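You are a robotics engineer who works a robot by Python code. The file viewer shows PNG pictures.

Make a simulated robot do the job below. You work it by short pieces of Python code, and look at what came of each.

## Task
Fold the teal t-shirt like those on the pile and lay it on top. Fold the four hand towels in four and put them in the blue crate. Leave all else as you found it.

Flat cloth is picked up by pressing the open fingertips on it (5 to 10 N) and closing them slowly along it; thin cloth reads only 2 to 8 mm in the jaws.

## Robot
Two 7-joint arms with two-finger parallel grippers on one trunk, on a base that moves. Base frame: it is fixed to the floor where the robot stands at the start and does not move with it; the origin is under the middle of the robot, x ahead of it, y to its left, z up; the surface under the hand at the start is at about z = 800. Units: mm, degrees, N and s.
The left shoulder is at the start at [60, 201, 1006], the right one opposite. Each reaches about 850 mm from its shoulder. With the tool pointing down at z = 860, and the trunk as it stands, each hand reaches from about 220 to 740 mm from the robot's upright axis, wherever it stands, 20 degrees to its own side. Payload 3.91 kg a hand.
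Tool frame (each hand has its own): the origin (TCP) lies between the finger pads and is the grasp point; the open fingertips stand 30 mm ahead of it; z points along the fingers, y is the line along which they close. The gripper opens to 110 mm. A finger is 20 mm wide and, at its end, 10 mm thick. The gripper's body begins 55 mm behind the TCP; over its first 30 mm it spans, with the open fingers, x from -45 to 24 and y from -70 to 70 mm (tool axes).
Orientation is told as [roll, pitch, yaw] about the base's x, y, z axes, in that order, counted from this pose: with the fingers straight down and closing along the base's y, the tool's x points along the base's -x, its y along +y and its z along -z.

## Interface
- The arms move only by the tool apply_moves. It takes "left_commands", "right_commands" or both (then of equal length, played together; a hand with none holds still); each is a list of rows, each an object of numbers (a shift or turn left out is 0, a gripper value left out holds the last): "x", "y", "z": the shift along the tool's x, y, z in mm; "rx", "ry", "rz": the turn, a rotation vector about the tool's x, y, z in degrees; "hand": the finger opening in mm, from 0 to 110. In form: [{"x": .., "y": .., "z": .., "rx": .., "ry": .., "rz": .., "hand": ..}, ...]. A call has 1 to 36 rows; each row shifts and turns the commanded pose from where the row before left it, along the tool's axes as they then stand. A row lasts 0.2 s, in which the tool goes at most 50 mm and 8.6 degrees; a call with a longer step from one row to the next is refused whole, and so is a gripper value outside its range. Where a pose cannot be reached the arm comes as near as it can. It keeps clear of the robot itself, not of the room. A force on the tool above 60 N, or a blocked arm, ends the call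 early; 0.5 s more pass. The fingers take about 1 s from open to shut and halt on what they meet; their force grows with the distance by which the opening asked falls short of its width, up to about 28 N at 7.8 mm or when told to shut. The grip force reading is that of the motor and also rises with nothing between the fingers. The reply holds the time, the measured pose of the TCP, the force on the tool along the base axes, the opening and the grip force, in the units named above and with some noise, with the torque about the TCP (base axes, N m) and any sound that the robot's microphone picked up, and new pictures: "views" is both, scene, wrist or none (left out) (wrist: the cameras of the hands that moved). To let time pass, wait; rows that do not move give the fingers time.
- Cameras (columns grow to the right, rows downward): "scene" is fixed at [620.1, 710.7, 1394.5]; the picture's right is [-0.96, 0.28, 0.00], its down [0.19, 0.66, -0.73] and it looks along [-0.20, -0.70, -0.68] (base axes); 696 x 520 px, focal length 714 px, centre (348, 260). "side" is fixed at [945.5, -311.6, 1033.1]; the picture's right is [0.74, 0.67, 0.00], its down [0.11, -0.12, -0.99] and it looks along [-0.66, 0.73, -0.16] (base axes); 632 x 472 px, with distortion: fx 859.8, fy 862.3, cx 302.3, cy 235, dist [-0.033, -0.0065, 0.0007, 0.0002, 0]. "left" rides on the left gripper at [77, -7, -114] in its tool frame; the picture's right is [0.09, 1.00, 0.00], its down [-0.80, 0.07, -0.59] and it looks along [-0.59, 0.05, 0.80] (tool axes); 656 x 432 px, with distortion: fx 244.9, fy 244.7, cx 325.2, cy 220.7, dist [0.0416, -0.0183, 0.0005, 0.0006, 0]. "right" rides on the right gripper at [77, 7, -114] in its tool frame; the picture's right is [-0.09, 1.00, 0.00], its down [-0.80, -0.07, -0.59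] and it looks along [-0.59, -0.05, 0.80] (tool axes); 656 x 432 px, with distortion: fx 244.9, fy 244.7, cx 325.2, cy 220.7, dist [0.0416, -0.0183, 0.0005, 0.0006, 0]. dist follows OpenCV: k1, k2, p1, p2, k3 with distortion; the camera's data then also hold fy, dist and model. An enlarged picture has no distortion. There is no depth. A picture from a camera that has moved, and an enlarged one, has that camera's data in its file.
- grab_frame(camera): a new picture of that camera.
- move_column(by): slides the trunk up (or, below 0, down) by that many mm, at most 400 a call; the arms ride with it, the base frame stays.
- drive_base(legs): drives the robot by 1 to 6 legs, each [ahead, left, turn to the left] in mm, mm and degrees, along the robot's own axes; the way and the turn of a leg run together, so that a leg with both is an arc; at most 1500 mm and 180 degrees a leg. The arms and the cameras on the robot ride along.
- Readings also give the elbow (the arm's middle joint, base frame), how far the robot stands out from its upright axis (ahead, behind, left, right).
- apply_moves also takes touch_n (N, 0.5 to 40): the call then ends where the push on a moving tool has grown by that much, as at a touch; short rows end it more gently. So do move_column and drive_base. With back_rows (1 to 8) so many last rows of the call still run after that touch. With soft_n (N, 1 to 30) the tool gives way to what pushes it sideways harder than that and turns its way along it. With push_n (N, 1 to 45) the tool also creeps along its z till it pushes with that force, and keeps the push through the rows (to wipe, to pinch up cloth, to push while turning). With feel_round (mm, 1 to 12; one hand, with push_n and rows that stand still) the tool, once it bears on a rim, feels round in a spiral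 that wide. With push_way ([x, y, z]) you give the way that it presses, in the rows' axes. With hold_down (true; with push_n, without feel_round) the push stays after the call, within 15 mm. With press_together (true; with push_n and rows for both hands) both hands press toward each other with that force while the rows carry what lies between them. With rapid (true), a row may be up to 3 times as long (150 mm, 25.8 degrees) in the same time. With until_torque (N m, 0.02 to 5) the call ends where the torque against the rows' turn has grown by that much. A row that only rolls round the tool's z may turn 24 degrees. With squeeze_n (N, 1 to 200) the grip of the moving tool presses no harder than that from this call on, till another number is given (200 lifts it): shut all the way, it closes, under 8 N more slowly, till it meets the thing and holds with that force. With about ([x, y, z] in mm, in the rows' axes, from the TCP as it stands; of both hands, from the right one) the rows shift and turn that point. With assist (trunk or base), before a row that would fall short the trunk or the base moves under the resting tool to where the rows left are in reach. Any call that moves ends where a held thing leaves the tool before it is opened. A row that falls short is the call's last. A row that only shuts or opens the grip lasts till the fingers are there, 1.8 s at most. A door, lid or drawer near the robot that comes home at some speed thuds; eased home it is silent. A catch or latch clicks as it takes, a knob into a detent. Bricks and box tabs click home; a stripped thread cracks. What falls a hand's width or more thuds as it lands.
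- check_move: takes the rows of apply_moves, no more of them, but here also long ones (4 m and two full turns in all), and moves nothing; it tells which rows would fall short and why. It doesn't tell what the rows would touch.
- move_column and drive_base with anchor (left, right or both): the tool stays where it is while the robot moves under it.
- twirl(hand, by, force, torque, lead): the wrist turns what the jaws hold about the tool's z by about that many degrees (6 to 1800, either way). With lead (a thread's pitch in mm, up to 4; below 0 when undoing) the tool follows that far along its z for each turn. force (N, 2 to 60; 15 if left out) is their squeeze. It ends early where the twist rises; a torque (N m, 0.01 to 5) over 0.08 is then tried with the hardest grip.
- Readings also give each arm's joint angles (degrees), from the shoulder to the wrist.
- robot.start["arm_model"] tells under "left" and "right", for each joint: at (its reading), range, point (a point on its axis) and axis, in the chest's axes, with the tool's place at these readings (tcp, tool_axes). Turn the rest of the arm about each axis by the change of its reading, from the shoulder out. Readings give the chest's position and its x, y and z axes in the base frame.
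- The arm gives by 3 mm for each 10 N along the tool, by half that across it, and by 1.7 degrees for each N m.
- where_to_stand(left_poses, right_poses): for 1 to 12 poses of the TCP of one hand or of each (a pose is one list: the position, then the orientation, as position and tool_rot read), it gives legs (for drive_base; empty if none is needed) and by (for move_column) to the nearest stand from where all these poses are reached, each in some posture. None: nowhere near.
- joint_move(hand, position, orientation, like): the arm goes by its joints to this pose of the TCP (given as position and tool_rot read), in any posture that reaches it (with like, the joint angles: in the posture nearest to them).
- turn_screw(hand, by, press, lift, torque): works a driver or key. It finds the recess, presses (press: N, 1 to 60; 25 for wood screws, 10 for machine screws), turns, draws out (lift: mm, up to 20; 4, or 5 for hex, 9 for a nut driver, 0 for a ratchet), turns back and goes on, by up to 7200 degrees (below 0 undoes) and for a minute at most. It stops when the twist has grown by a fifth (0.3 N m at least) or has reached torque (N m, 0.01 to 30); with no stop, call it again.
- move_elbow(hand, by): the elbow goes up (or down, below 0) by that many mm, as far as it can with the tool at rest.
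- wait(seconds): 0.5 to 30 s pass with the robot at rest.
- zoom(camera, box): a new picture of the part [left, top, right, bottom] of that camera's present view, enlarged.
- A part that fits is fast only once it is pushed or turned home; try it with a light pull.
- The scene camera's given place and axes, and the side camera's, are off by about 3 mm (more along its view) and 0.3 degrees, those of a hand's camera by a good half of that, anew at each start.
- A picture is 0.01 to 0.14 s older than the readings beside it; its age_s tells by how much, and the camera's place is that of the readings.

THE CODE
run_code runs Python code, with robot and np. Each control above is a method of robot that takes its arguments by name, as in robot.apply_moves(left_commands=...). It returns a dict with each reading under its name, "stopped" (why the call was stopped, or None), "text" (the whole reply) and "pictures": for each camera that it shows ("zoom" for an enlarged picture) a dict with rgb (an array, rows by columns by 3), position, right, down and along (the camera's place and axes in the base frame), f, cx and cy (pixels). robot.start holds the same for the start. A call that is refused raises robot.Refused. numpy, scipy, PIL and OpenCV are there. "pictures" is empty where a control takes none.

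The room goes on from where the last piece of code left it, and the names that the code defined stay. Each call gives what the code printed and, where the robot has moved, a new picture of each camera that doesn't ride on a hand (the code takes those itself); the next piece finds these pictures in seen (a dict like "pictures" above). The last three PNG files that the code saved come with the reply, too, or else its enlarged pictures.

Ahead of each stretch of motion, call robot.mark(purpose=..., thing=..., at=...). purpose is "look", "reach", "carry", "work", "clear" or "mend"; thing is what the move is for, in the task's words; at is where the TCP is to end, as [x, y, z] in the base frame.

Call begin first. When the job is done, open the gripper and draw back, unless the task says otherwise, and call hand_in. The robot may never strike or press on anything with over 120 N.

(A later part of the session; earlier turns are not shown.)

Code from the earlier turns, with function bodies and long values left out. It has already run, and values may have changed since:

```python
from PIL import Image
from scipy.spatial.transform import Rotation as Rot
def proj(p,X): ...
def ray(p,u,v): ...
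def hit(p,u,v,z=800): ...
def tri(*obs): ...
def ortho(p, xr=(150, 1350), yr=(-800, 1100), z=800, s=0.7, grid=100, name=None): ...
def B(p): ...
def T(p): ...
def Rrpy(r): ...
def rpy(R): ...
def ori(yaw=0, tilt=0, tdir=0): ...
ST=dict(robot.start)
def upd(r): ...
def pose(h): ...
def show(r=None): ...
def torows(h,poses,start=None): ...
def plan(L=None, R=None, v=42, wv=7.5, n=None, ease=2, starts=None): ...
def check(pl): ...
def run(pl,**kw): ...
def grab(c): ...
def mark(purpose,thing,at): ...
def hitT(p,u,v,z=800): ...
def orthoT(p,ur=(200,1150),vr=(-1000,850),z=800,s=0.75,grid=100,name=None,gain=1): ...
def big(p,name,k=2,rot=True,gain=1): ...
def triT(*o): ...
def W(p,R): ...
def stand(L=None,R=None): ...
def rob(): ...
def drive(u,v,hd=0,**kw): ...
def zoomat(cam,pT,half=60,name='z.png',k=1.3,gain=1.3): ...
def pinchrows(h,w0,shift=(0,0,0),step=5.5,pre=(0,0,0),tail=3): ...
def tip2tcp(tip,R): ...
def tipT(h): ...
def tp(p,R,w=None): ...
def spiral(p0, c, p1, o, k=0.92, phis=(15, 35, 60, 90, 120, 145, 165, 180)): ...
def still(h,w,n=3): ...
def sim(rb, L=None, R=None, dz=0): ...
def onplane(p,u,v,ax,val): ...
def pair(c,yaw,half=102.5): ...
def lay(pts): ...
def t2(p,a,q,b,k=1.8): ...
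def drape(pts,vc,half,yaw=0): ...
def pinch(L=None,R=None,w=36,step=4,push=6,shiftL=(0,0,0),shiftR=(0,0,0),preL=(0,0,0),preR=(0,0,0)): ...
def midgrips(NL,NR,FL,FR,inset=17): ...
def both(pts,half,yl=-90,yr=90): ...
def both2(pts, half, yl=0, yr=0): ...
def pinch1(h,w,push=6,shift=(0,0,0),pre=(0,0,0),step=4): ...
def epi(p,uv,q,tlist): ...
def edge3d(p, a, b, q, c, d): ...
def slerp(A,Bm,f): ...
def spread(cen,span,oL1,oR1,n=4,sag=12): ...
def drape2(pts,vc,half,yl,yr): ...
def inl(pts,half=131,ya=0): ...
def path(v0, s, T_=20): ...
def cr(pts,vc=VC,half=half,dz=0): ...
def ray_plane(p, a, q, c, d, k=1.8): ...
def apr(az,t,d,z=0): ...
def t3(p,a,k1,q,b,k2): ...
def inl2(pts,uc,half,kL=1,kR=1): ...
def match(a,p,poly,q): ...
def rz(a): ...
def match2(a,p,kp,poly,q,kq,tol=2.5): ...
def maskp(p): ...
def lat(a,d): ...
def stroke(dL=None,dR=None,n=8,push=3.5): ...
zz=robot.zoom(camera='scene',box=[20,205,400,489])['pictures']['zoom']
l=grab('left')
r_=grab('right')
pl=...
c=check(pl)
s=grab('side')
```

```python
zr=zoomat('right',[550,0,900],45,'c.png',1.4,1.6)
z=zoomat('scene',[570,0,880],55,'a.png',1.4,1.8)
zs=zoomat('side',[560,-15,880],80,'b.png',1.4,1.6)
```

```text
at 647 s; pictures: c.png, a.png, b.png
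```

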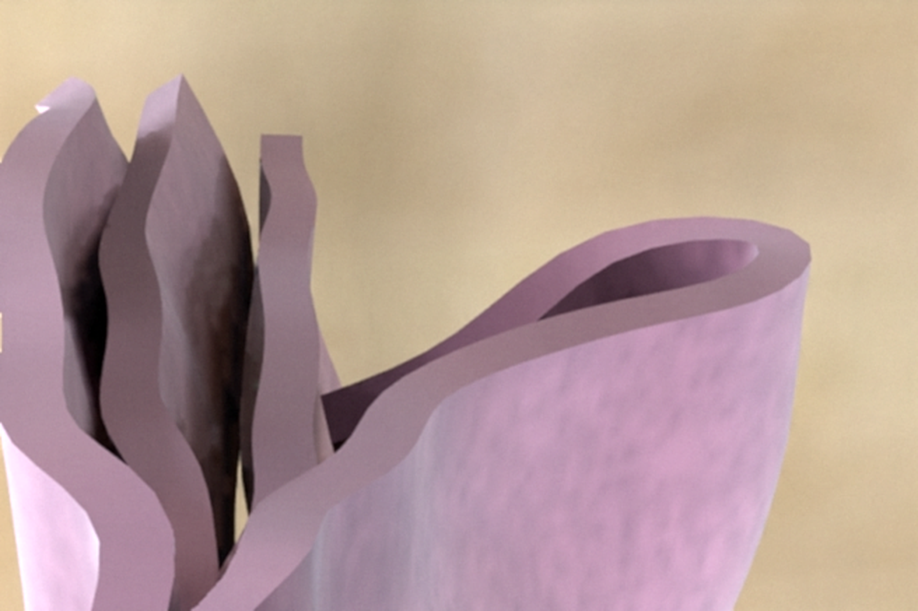

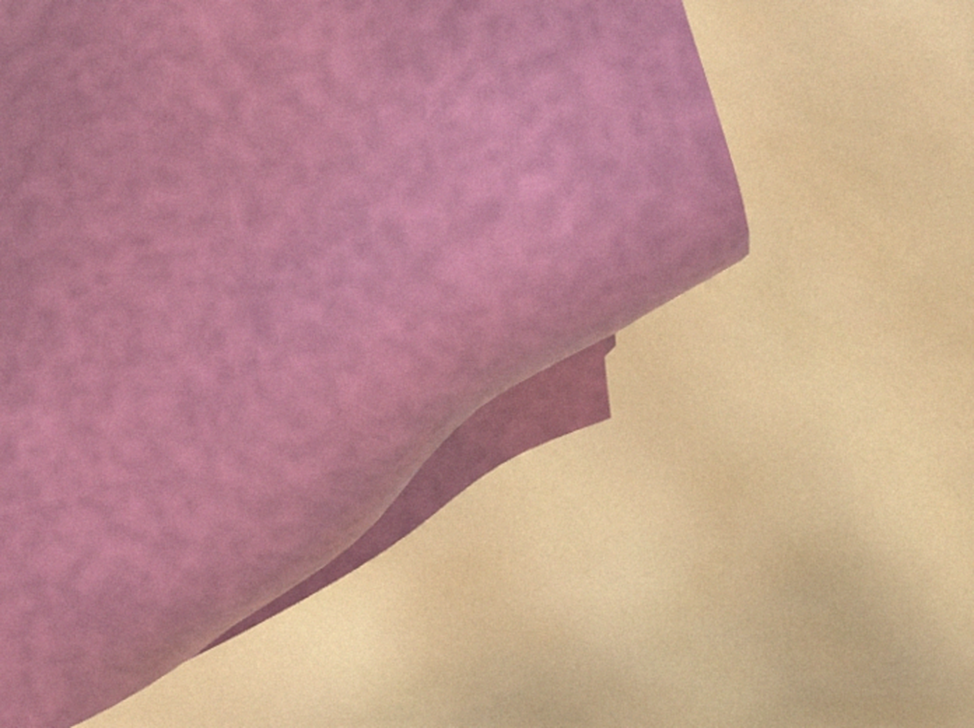

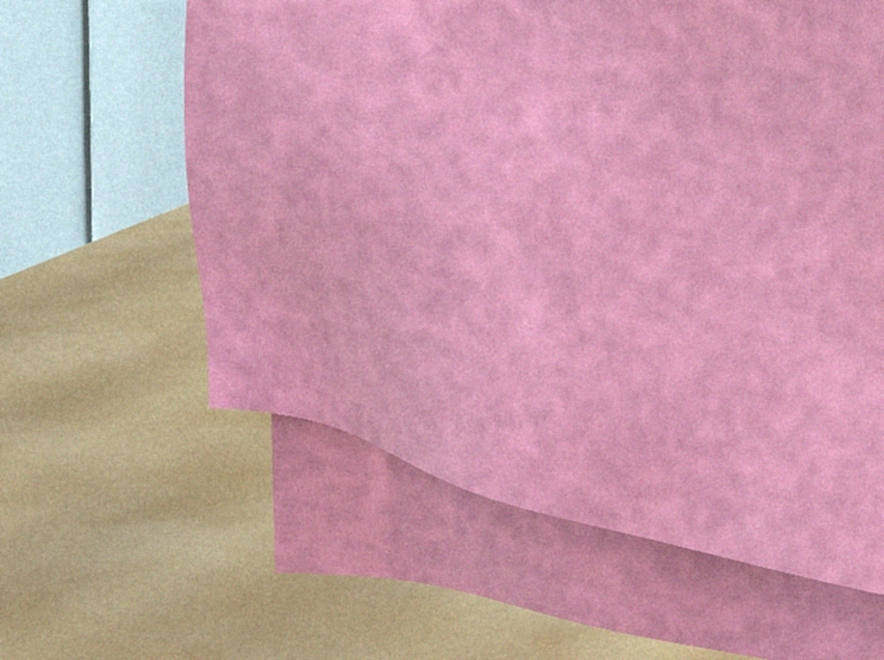

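```python
def hitplane(p,px,k,axis,val):
    a=hitT(p,px[0]/k,px[1]/k,800); o=T(p['position']); t=(val-o[axis])/(a[axis]-o[axis]); return (o+t*(a-o)).round(1)
s=grab('side');sc=grab('scene')
for nm,px,vs in [('outer R near',(465,580),(-35,-25)),('inner near',(487,633),(-25,-15)),('R far',(1020,720),(-55,-45,-35)),('L far',(1080,660),(0,10,20)),('top near',(490,252),(-20,)),('top far',(1090,330),(-16,))]:
    print(nm,[hitplane(s,px,1.8,1,v) for v in vs])
print('L far',t3(s,(1080,660),1.8,sc,(96,359),1))
print('inner near',t3(zs,(277,570),1.4,z,(610,417),1.4))
print('loop',t3(zr,(808,255),1.4,z,(748,245),1.4))
print('outer R',t3(zr,(70,85),1.4,zs,(210,407),1.4))
l=grab('left');big(l,'a.png',1.8,gain=1.2)
```

```text
outer R near [array([536.1, -35. , 872.6]), array([530.4, -25. , 869.5])]
inner near [array([540.4, -25. , 848.8]), array([534.9, -15. , 845.3])]
R far [array([753.6, -55. , 856.9]), array([752.1, -45. , 853.4]), array([750.5, -35. , 849.8])]
L far [array([764.6,   0. , 862.6]), array([763.4,  10. , 859.5]), array([762.3,  20. , 856.4])]
top near [array([ 540. ,  -20. , 1000.6])]
top far [array([763.5, -16. , 980.4])]
L far (array([762.8,  21. , 856.1]), array([0.6, 0.6]))
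inner near (array([542.3, -22.3, 845.2]), array([4.1, 4.1]))
loop (array([546.6,  27.8, 909.7]), array([1.4, 1.4]))
outer R (array([534.7, -34.6, 871.7]), array([0.8, 0.8]))
at 647 s; pictures: a.png
```

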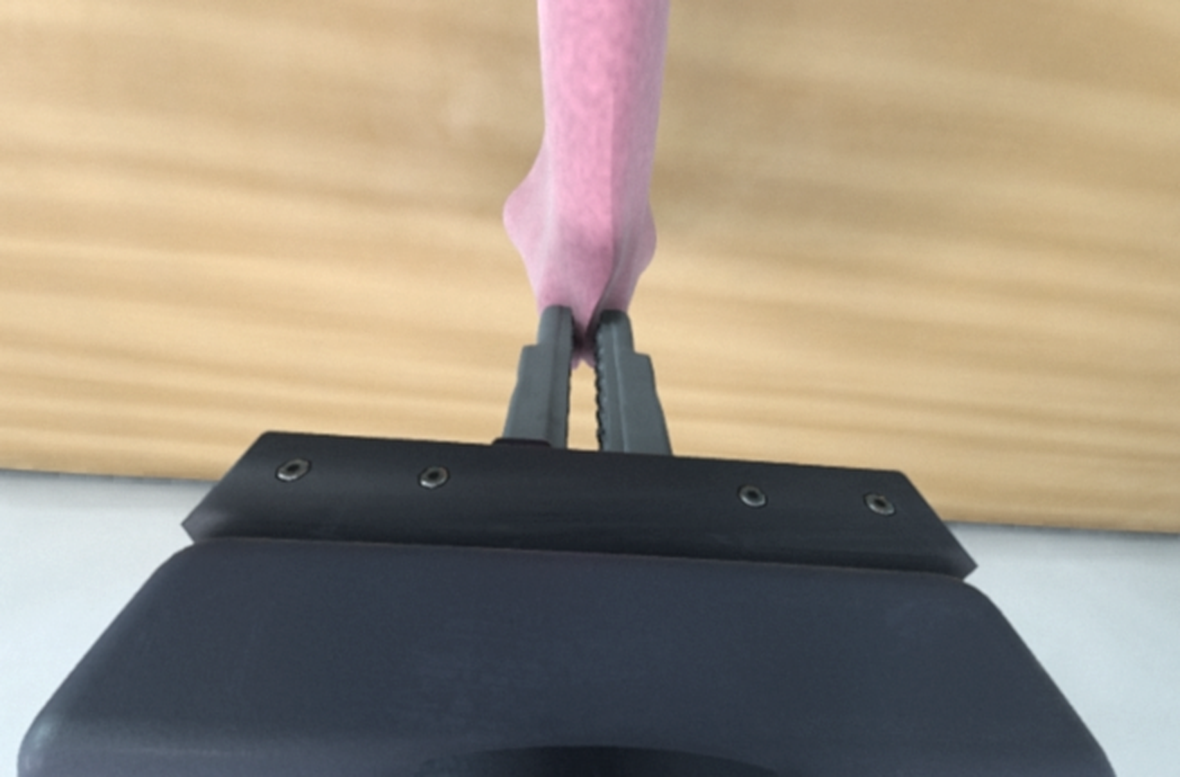

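```python
half=91.6
pts=[((640,-20,1025),10,0),((600,-50,1060),35,0),((555,-90,1075),65,0),((534,-117,1075),90,0)]
Lw,Rw=both2(pts,half)
plc=plan(L=Lw,R=Rw,v=26,wv=5)
c=check(plc)
D=[(490,1075,0),(490,985,0),(530,976,-3),(580,952,-8),(612,915,-12),(630,868,-14)]
L2,R2=drape2(D,-757,half,90,90)
def simfrom(Lpre,Rpre,rb,L,R):
    u0,v0,h0=rob()
    cv=lambda w:[(np.array(a[0],float)-[rb[0],rb[1],0]+[u0,v0,0],a[1]) for a in w]
    return check(plan(L=Lpre+cv(L),R=Rpre+cv(R)))
c2=simfrom(Lw,Rw,(100,-680),L2,R2)
```

```text
21 rows: every row is in reach
22 rows: every row is in reach
at 647 s; pictures: scene, side
```

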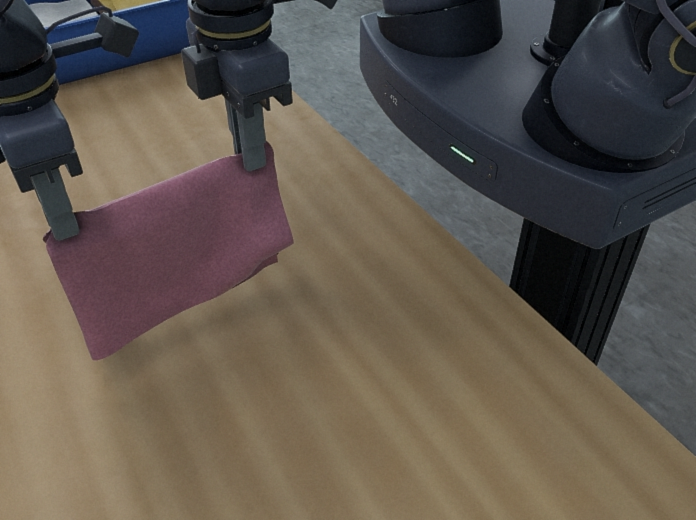

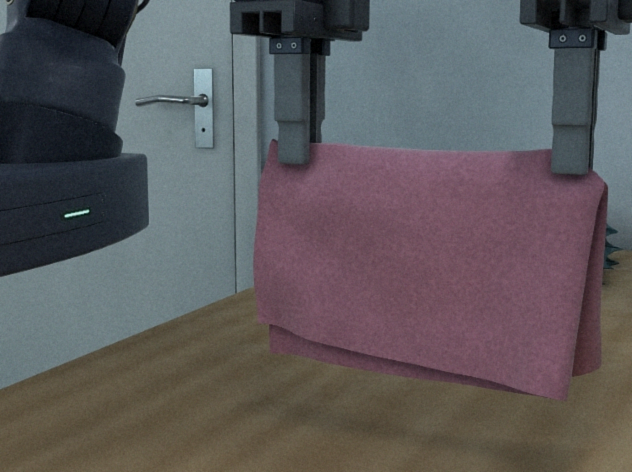

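```python
pts=[((645,-19,1012),5,0),((625,-32,1040),20,0),((600,-52,1060),37,0),((575,-74,1072),54,0),((552,-97,1075),72,0),((534,-117,1075),90,0)]
Lw,Rw=both2(pts,half)
plc=plan(L=Lw,R=Rw,v=26,wv=5)
def spacing(pl):
    P={}
    for h,rows in pl.items():
        p,R=pose(h);o=[]
        for r in rows:
            p=p+R@np.array([r['x'],r['y'],r['z']]);R=R@Rot.from_rotvec(np.radians([r['rx'],r['ry'],r['rz']])).as_matrix();o.append(p+30*R[:,2])
        P[h]=np.array(o)
    return np.linalg.norm(P['left']-P['right'],axis=1).round(1)
print(spacing(plc))
c=check(plc)
if 'every row' in c['text']:
    mark('carry','pink towel',[490,-665,1105])
    r=run(plc);show(r)
    ok=np.linalg.norm(tipT('left')-[534,-117+half,1075])<8 and min(ST['left_grip_width'],ST['right_grip_width'])>4
    s=grab('scene');big(s,'a.png',1.4,gain=1.3)
    if ok:
        r=drive(100,-680,0);show(r)
l=grab('left');r_=grab('right')
im=np.concatenate([l['rgb'],r_['rgb']],1);Image.fromarray(im).resize((1800,593),Image.LANCZOS).save('c.png')
```

```text
[183.3 183.5 182.3 182.7 183.2 182.9 182.7 182.7 183.3 183.6 183.4 183.2
 183.2 183.3 183.4 183.3 183.  183.  183.1 183.2 183.2]
21 rows: every row is in reach
left T [ 534.8  -26.6 1105.7] rpyT [ 0.1 -0.1 90. ] F [-0.  -0.5 -1.1] w 7.3 gf 10.6 q [-71.2, 38.4, -49.8, 100.4, 11.6, 62.6, 109.7] elb [ 273.   67. 1455.]
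right T [ 532.4 -208.4 1105. ] rpyT [-0.1 -0.2 89.7] F [ 0.3  0.4 -0.5] w 8.0 gf 22.3 q [-54.0, 18.5, -46.3, 110.9, -7.4, 59.3, -76.9] elb [ 268. -269. 1469.]
t 652.1 robot [144.2 -40.1] 0.2 chest z 1138.1 [450.0, 290.0, 290.0, 300.0]
left T [ 489.3 -667.8 1105.7] rpyT [ 0.1 -0.1 90. ] F [-0.1 -0.1 -0.9] w 7.3 gf 10.9 q [-71.1, 38.3, -49.8, 100.4, 11.6, 62.6, 109.7] elb [ 227. -575. 1455.]
right T [ 486.3 -849.2 1104.5] rpyT [-0.1 -0.2 89.7] F [ 0.4  0.6 -0.4] w 8.0 gf 23.0 q [-54.0, 18.6, -46.2, 110.9, -7.4, 59.2, -76.9] elb [ 222. -910. 1469.]
t 655.9 robot [ 100.9 -681. ] 0.1 chest z 1138.1 [450.0, 290.0, 290.0, 300.0]
at 656 s; pictures: scene, side, a.png, c.png
```

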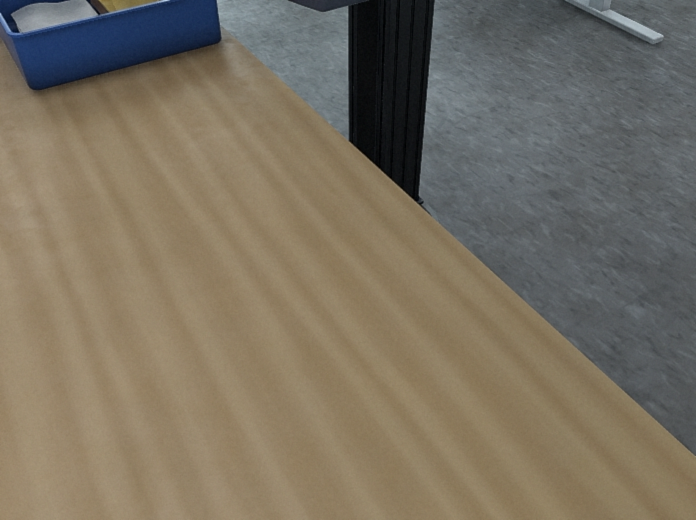

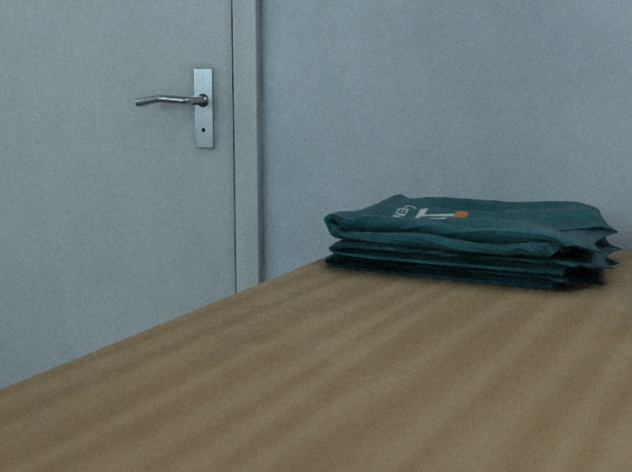

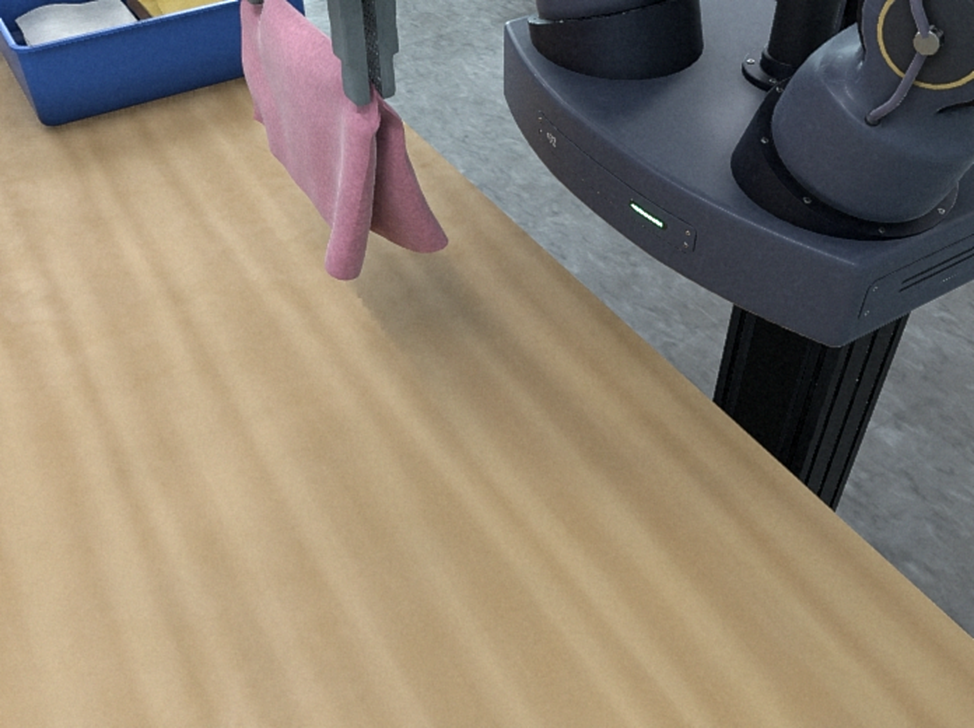

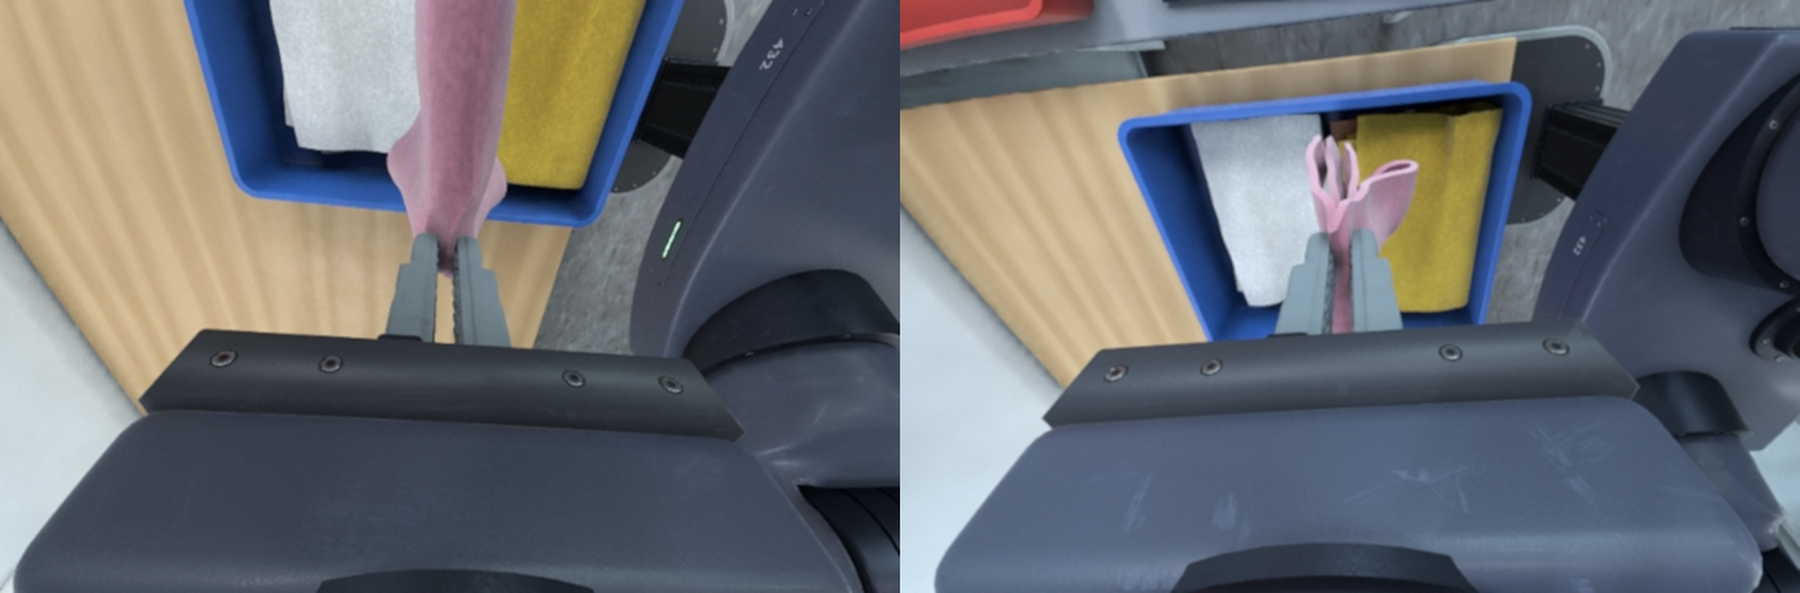

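```python
zr=robot.zoom(camera='right',box=[140,40,480,264])['pictures']['zoom']
orthoT(zr,(310,710),(-930,-590),z=840,s=2.2,grid=20,name='a.png',gain=1.1)
orthoT(zr,(310,710),(-930,-590),z=902,s=2.2,grid=20,name='b.png',gain=1.1)
orthoT(l,(310,710),(-930,-590),z=840,s=2.2,grid=20,name='c.png',gain=1.1)
```

```text
at 657 s; pictures: a.png, b.png, c.png
```

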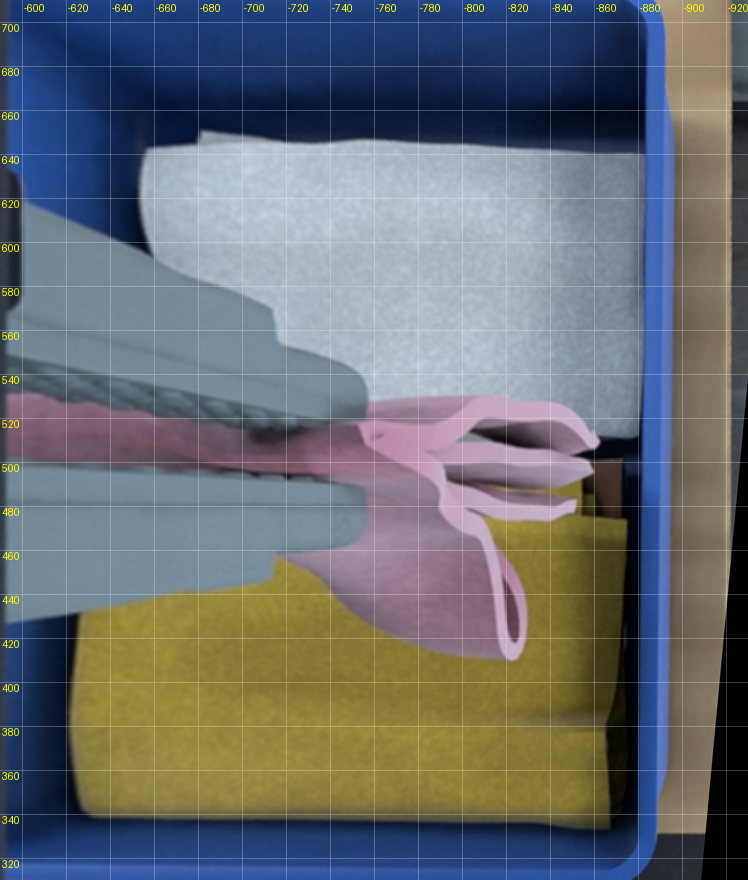

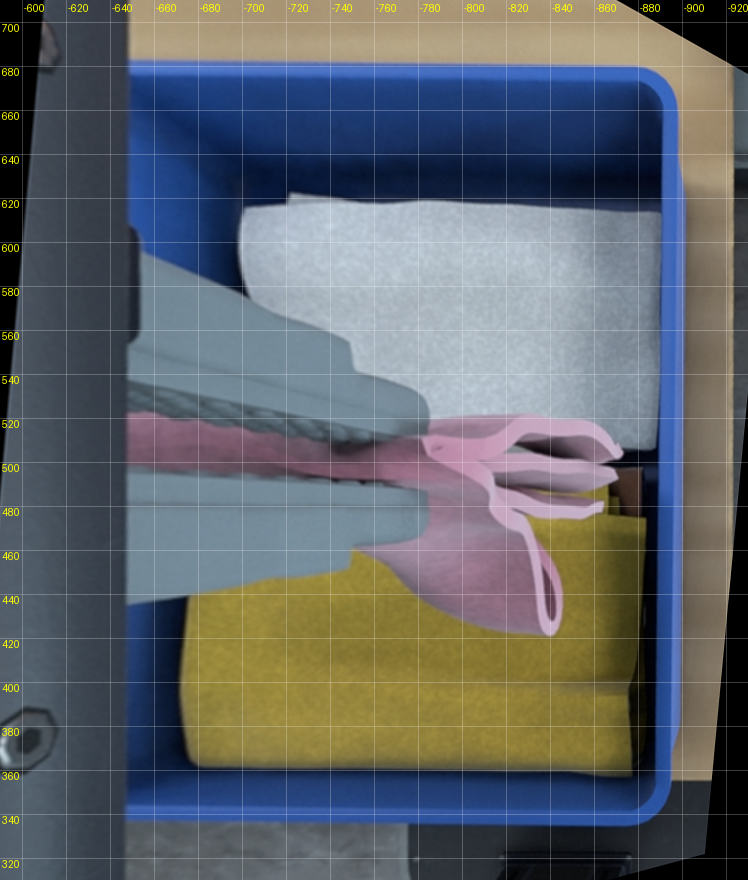

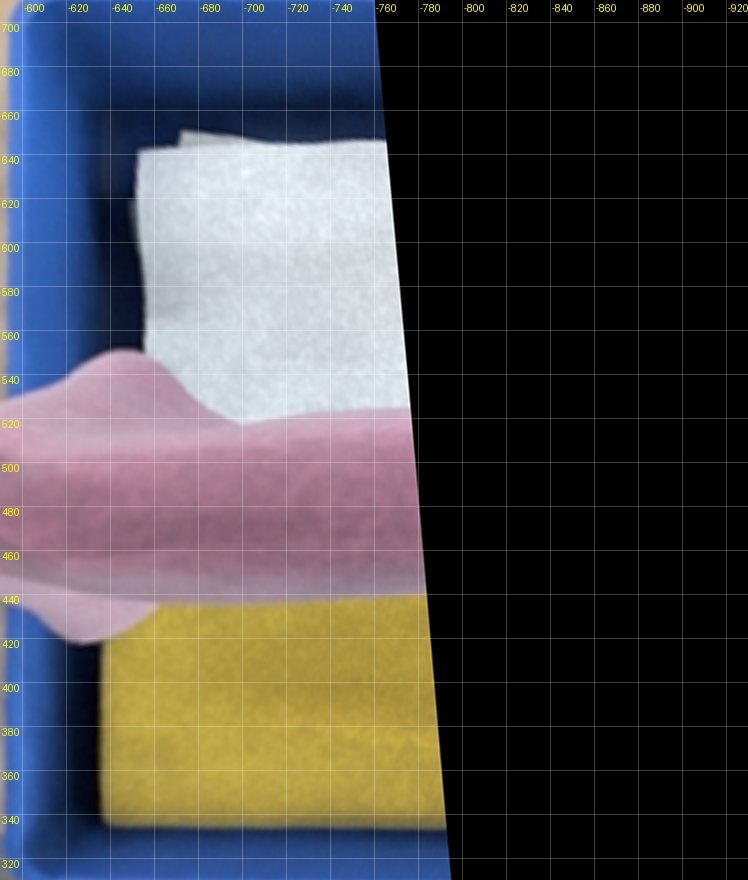

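```python
vc=-762
mark('carry','pink towel',[632,vc+half,898])
D=[(462,1048,0),(455,1018,0),(474,1000,0),(494,980,0),(520,970,-2)]
L2,R2=drape2(D,vc,half,90,90)
pl=plan(L=L2,R=R2,v=14)
c=check(pl)
if 'every row' in c['text']:
    r=run(pl);show(r)
zl=zoomat('left',[510,-690,860],150,'a.png',1.4,1.2)
zr=zoomat('right',[505,-860,870],130,'b.png',1.4,1.3)
z=robot.zoom(camera='scene',box=[0,0,160,120])['pictures']['zoom'];big(z,'c.png',1.4,gain=1.4)
```

```text
14 rows: every row is in reach
left T [ 521.  -670.8 1000.2] rpyT [ 2.   0.2 90.2] F [-0.2 -0.7 -0.8] w 7.3 gf 10.6 q [-57.8, 51.1, -41.2, 100.0, 18.3, 50.0, 103.2] elb [ 299. -616. 1414.]
right T [ 520.9 -854.1 1000. ] rpyT [ 1.8  0.  90. ] F [ 0.2  0.7 -0.3] w 8.0 gf 22.3 q [-37.1, 35.6, -38.1, 110.0, 1.6, 43.9, -86.9] elb [ 316. -865. 1437.]
t 660.3 robot [ 100.9 -680.8] 0.1 chest z 1138.1 [480.0, 290.0, 300.0, 300.0]
at 661 s; pictures: scene, side, a.png, b.png, c.png
```

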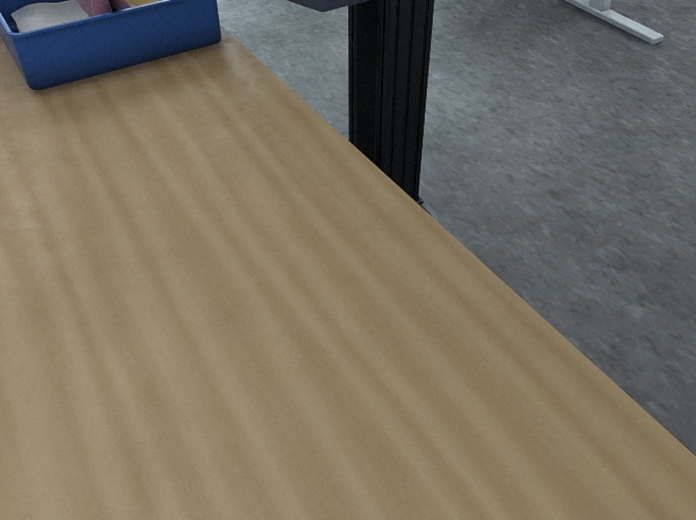

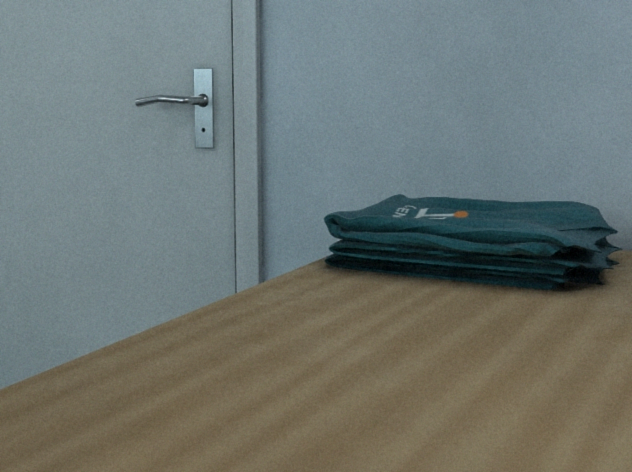

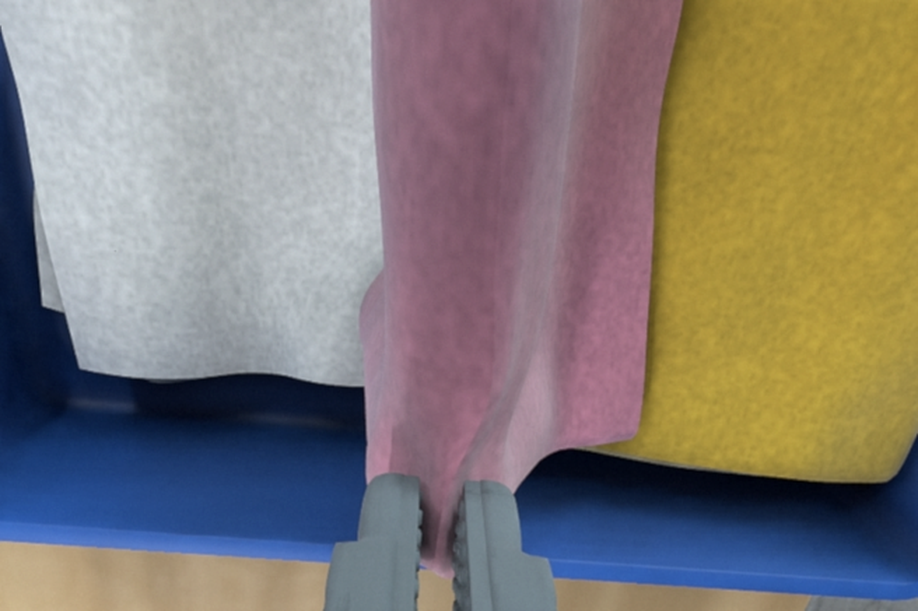

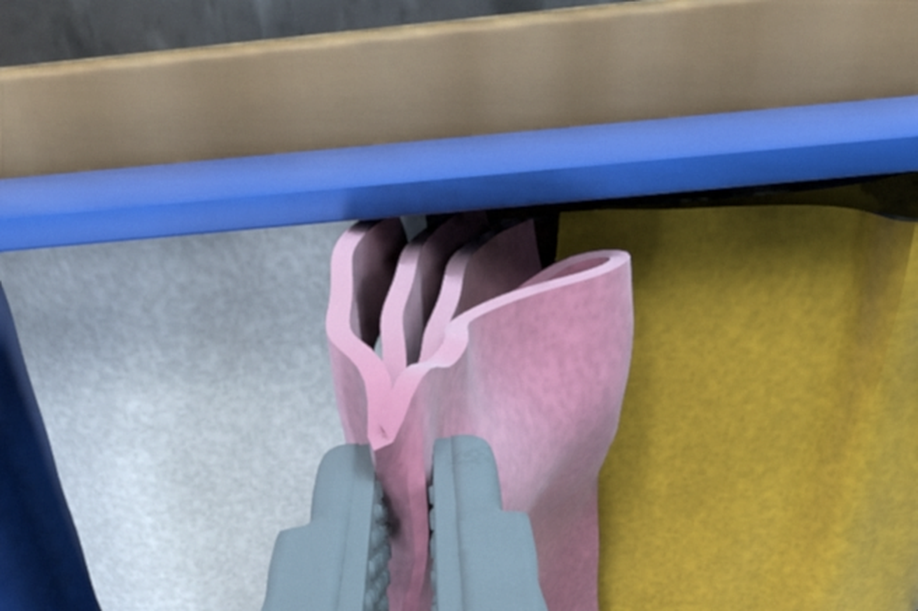

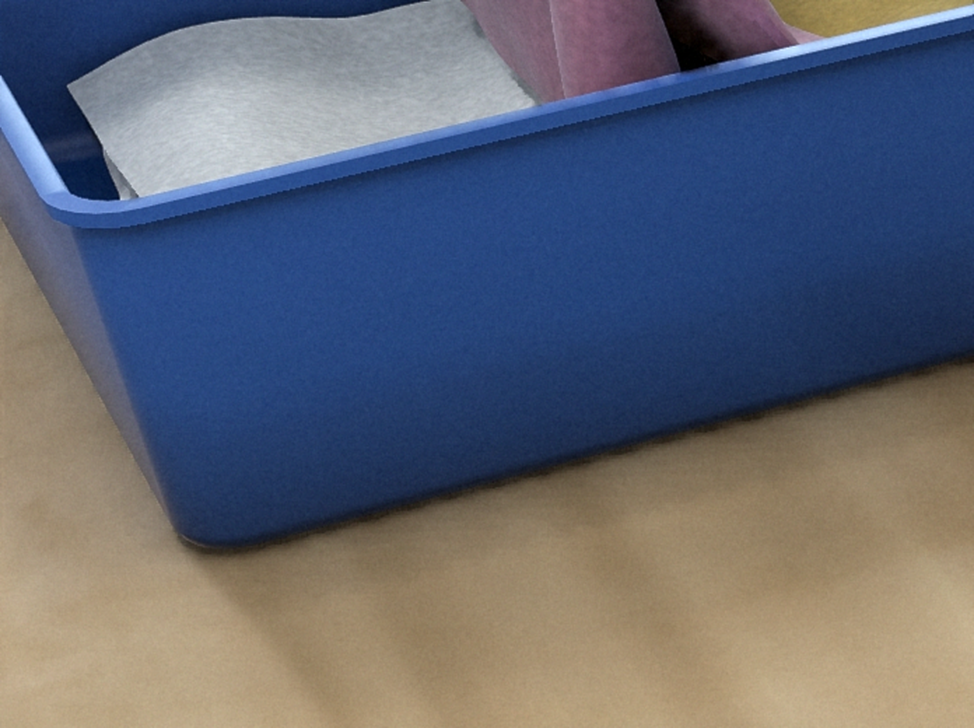

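```python
print('flare corner',hitT(zl,360/1.4,320/1.4,845).round(1),hitT(zl,360/1.4,320/1.4,870).round(1))
vc=-759
D=[(550,967,-4),(580,957,-8)]
L2,R2=drape2(D,vc,half,90,90)
pl=plan(L=L2,R=R2,v=14)
c=check(pl)
if 'every row' in c['text']:
    r=run(pl);show(r)
zl=zoomat('left',[540,-690,860],150,'a.png',1.4,1.2)
zr=zoomat('right',[540,-860,870],130,'b.png',1.4,1.3)
z=robot.zoom(camera='scene',box=[0,0,160,120])['pictures']['zoom'];big(z,'c.png',1.4,gain=1.4)
```

```text
flare corner [ 542.9 -678.6  845. ] [ 541.8 -685.   870. ]
7 rows: every row is in reach
left T [ 583.8 -667.7  986.4] rpyT [ 7.9 -0.2 89.8] F [-0.4 -0.6 -0.9] w 7.3 gf 10.5 q [-46.5, 59.6, -38.5, 82.0, 18.7, 62.3, 100.0] elb [ 360. -619. 1372.]
right T [ 583.8 -850.8  986.1] rpyT [ 8.  -0.2 89.9] F [ 0.3  0.6 -0.1] w 8.0 gf 22.4 q [-28.1, 46.5, -33.1, 91.3, 4.7, 56.6, -89.4] elb [ 376. -853. 1396.]
t 662.6 robot [ 100.9 -680.8] 0.1 chest z 1138.1 [560.0, 290.0, 300.0, 300.0]
at 663 s; pictures: scene, side, a.png, b.png, c.png
```

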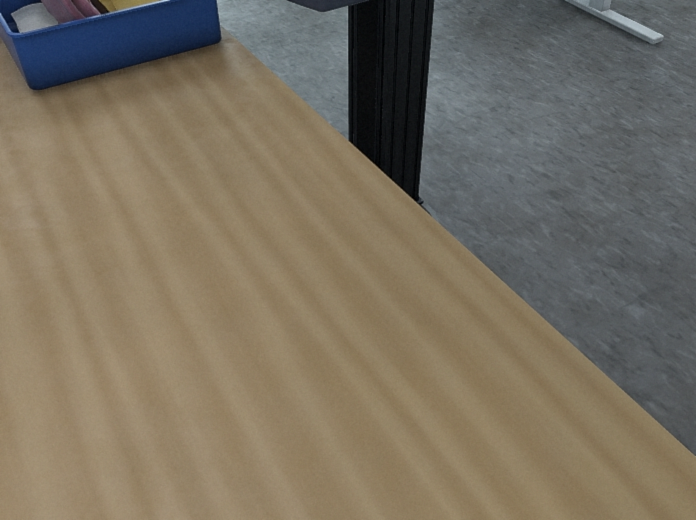

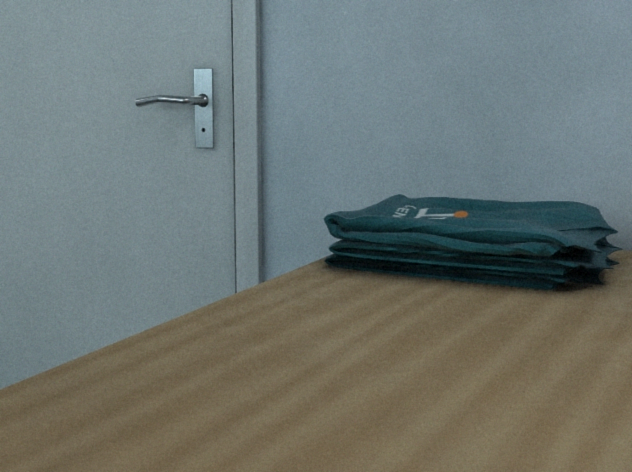

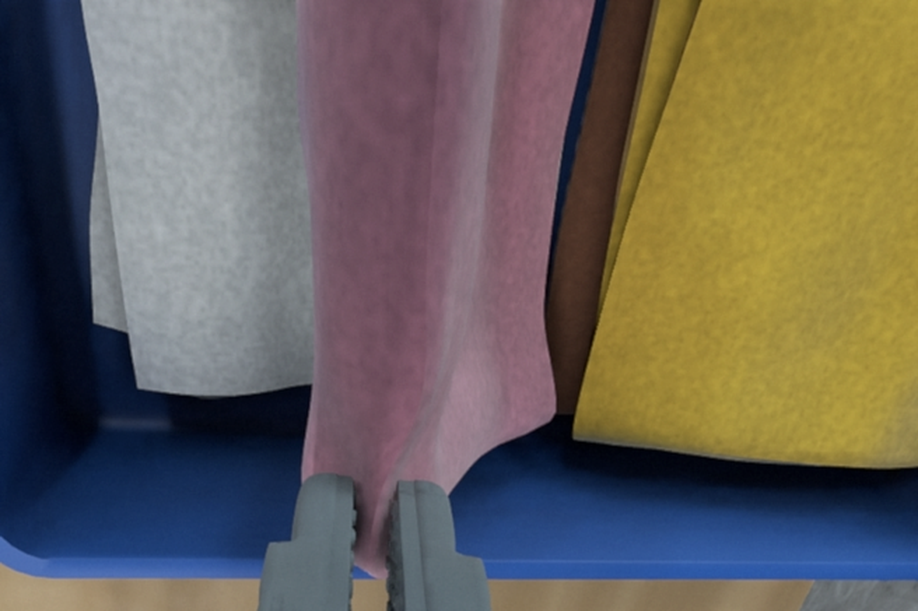

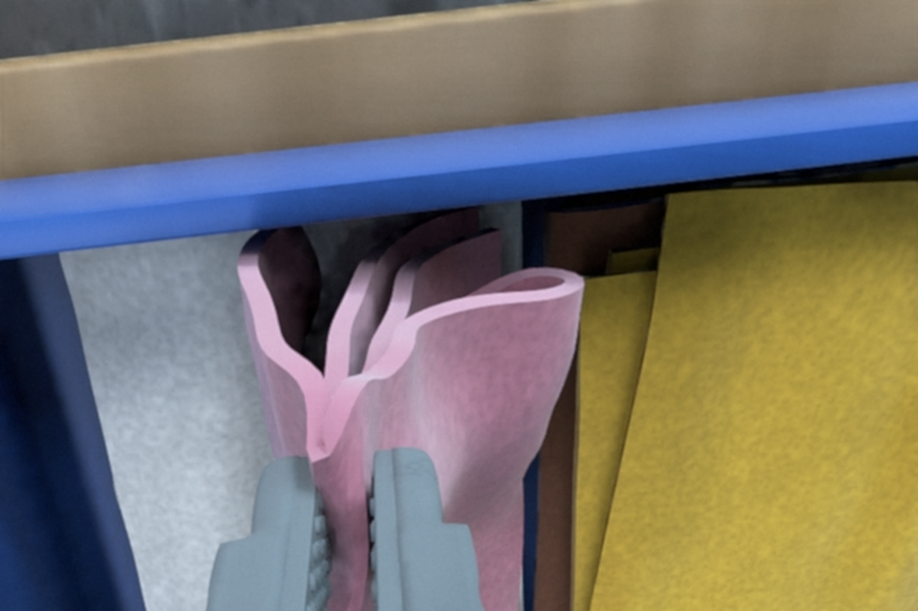

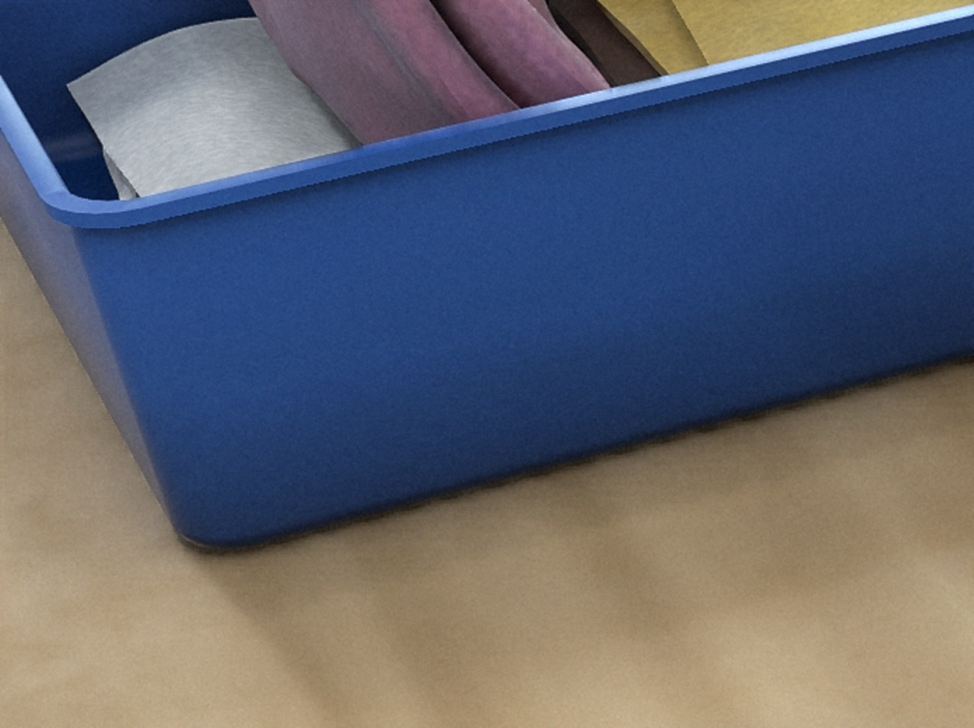

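```python
for nm,px in [('outer bulge',(243,262)),('outer low',(262,235)),('outer corner?',(300,228)),('outer foot',(320,275)),('inner1 corner',(478,210)),('inner2 corner',(500,230)),('white edge',(522,205))]:
    print(nm,[hitT(zr,px[0]/1.4,px[1]/1.4,zz).round(0) for zz in (843,860,880)])
print('top leaf left corner',hitT(zl,553/1.4,412/1.4,850).round(0))
zr2=zoomat('right',[570,-865,860],55,'b.png',1.4,1.8)
z2=robot.zoom(camera='scene',box=[20,0,100,60])['pictures']['zoom'];big(z2,'c.png',1.4,gain=1.7)
```

```text
outer bulge [array([ 595., -871.,  843.]), array([ 595., -875.,  860.]), array([ 595., -880.,  880.])]
outer low [array([ 589., -878.,  843.]), array([ 589., -881.,  860.]), array([ 589., -885.,  880.])]
outer corner? [array([ 578., -878.,  843.]), array([ 579., -881.,  860.]), array([ 580., -885.,  880.])]
outer foot [array([ 574., -866.,  843.]), array([ 576., -870.,  860.]), array([ 577., -875.,  880.])]
inner1 corner [array([ 529., -877.,  843.]), array([ 533., -880.,  860.]), array([ 538., -884.,  880.])]
inner2 corner [array([ 523., -871.,  843.]), array([ 528., -875.,  860.]), array([ 533., -879.,  880.])]
white edge [array([ 517., -877.,  843.]), array([ 522., -880.,  860.]), array([ 528., -884.,  880.])]
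top leaf left corner [ 499. -653.  850.]
at 663 s; pictures: b.png, c.png
```

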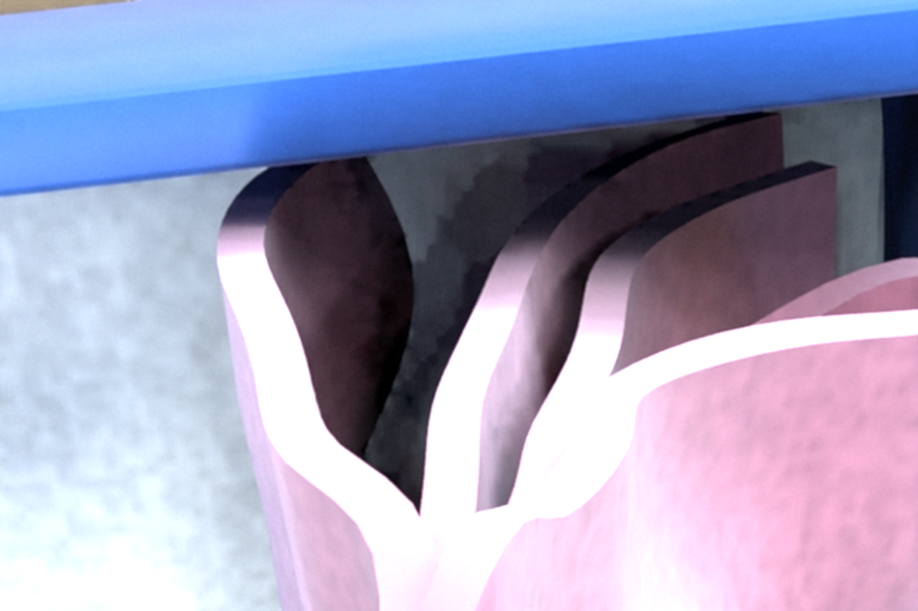

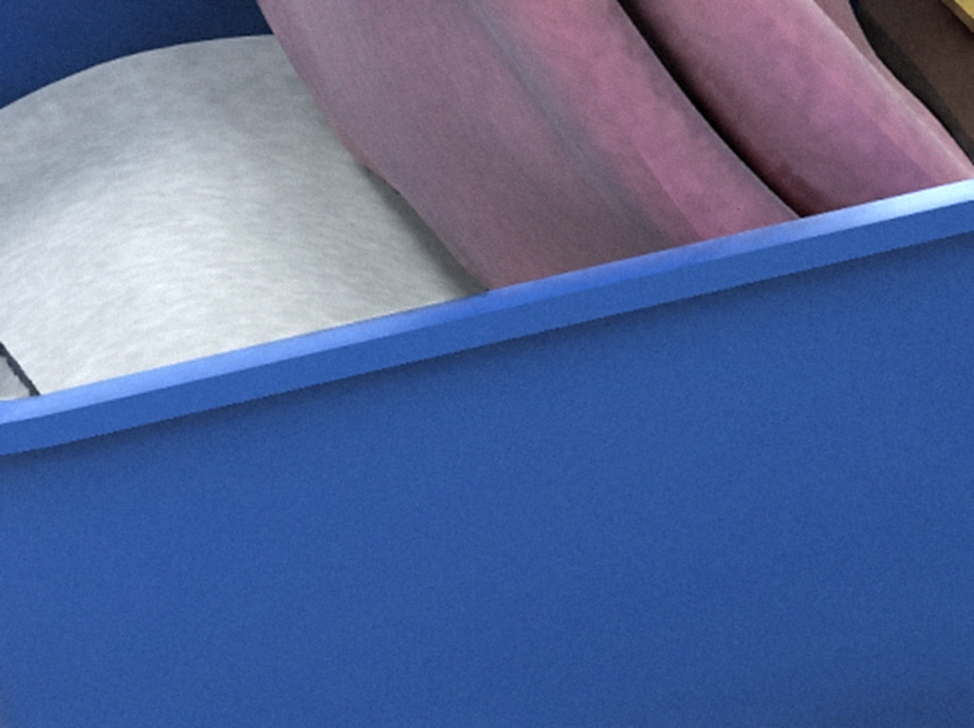

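```python
mark('mend','pink towel',[560,vc-half,968])
def drape3(DL,DR,vc,half):
    Lw=[];Rw=[]
    for (ul,zl_,t),(ur,zr_) in zip(DL,DR):
        hv=np.sqrt((2*half)**2-(ul-ur)**2-(zl_-zr_)**2)/2
        Lw.append(tp([ul,vc+hv,zl_],ori(90,t,0)));Rw.append(tp([ur,vc-hv,zr_],ori(90,t,0)))
    return Lw,Rw
DL=[(562,988,-5),(515,1016,-2),(468,1027,0),(456,1018,0),(474,1000,0),(494,981,-2),(514,972,-5),(540,968,-8),(568,958,-10)]
DR=[(562,988),(515,1016),(468,1027),(456,1018),(474,999),(492,977),(506,956),(530,945),(560,938)]
L2,R2=drape3(DL,DR,vc,half)
pl=plan(L=L2,R=R2,v=16)
c=check(pl)
if 'every row' in c['text']:
    r=run(pl);show(r)
zl=zoomat('left',[540,-690,860],150,'a.png',1.4,1.2)
zr=zoomat('right',[535,-860,860],110,'b.png',1.4,1.5)
z=robot.zoom(camera='scene',box=[0,0,160,120])['pictures']['zoom'];big(z,'c.png',1.4,gain=1.4)
```

```text
21 rows: every row is in reach
left T [ 573.8 -667.8  987.9] rpyT [10.1  0.3 89.8] F [-0.4 -0.5 -1.2] w 7.0 gf 10.8 q [-45.9, 58.7, -37.1, 82.8, 18.1, 63.6, 100.4] elb [ 360. -614. 1375.]
right T [ 565.6 -849.9  968.1] rpyT [10.1  0.3 89.9] F [ 0.2  0.9 -0.2] w 8.0 gf 22.7 q [-28.1, 47.6, -33.0, 94.4, 5.0, 54.7, -89.4] elb [ 379. -849. 1393.]
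t 668.2 robot [ 100.9 -680.8] 0.1 chest z 1138.6 [560.0, 290.0, 300.0, 300.0]
at 668 s; pictures: scene, side, a.png, b.png, c.png
```

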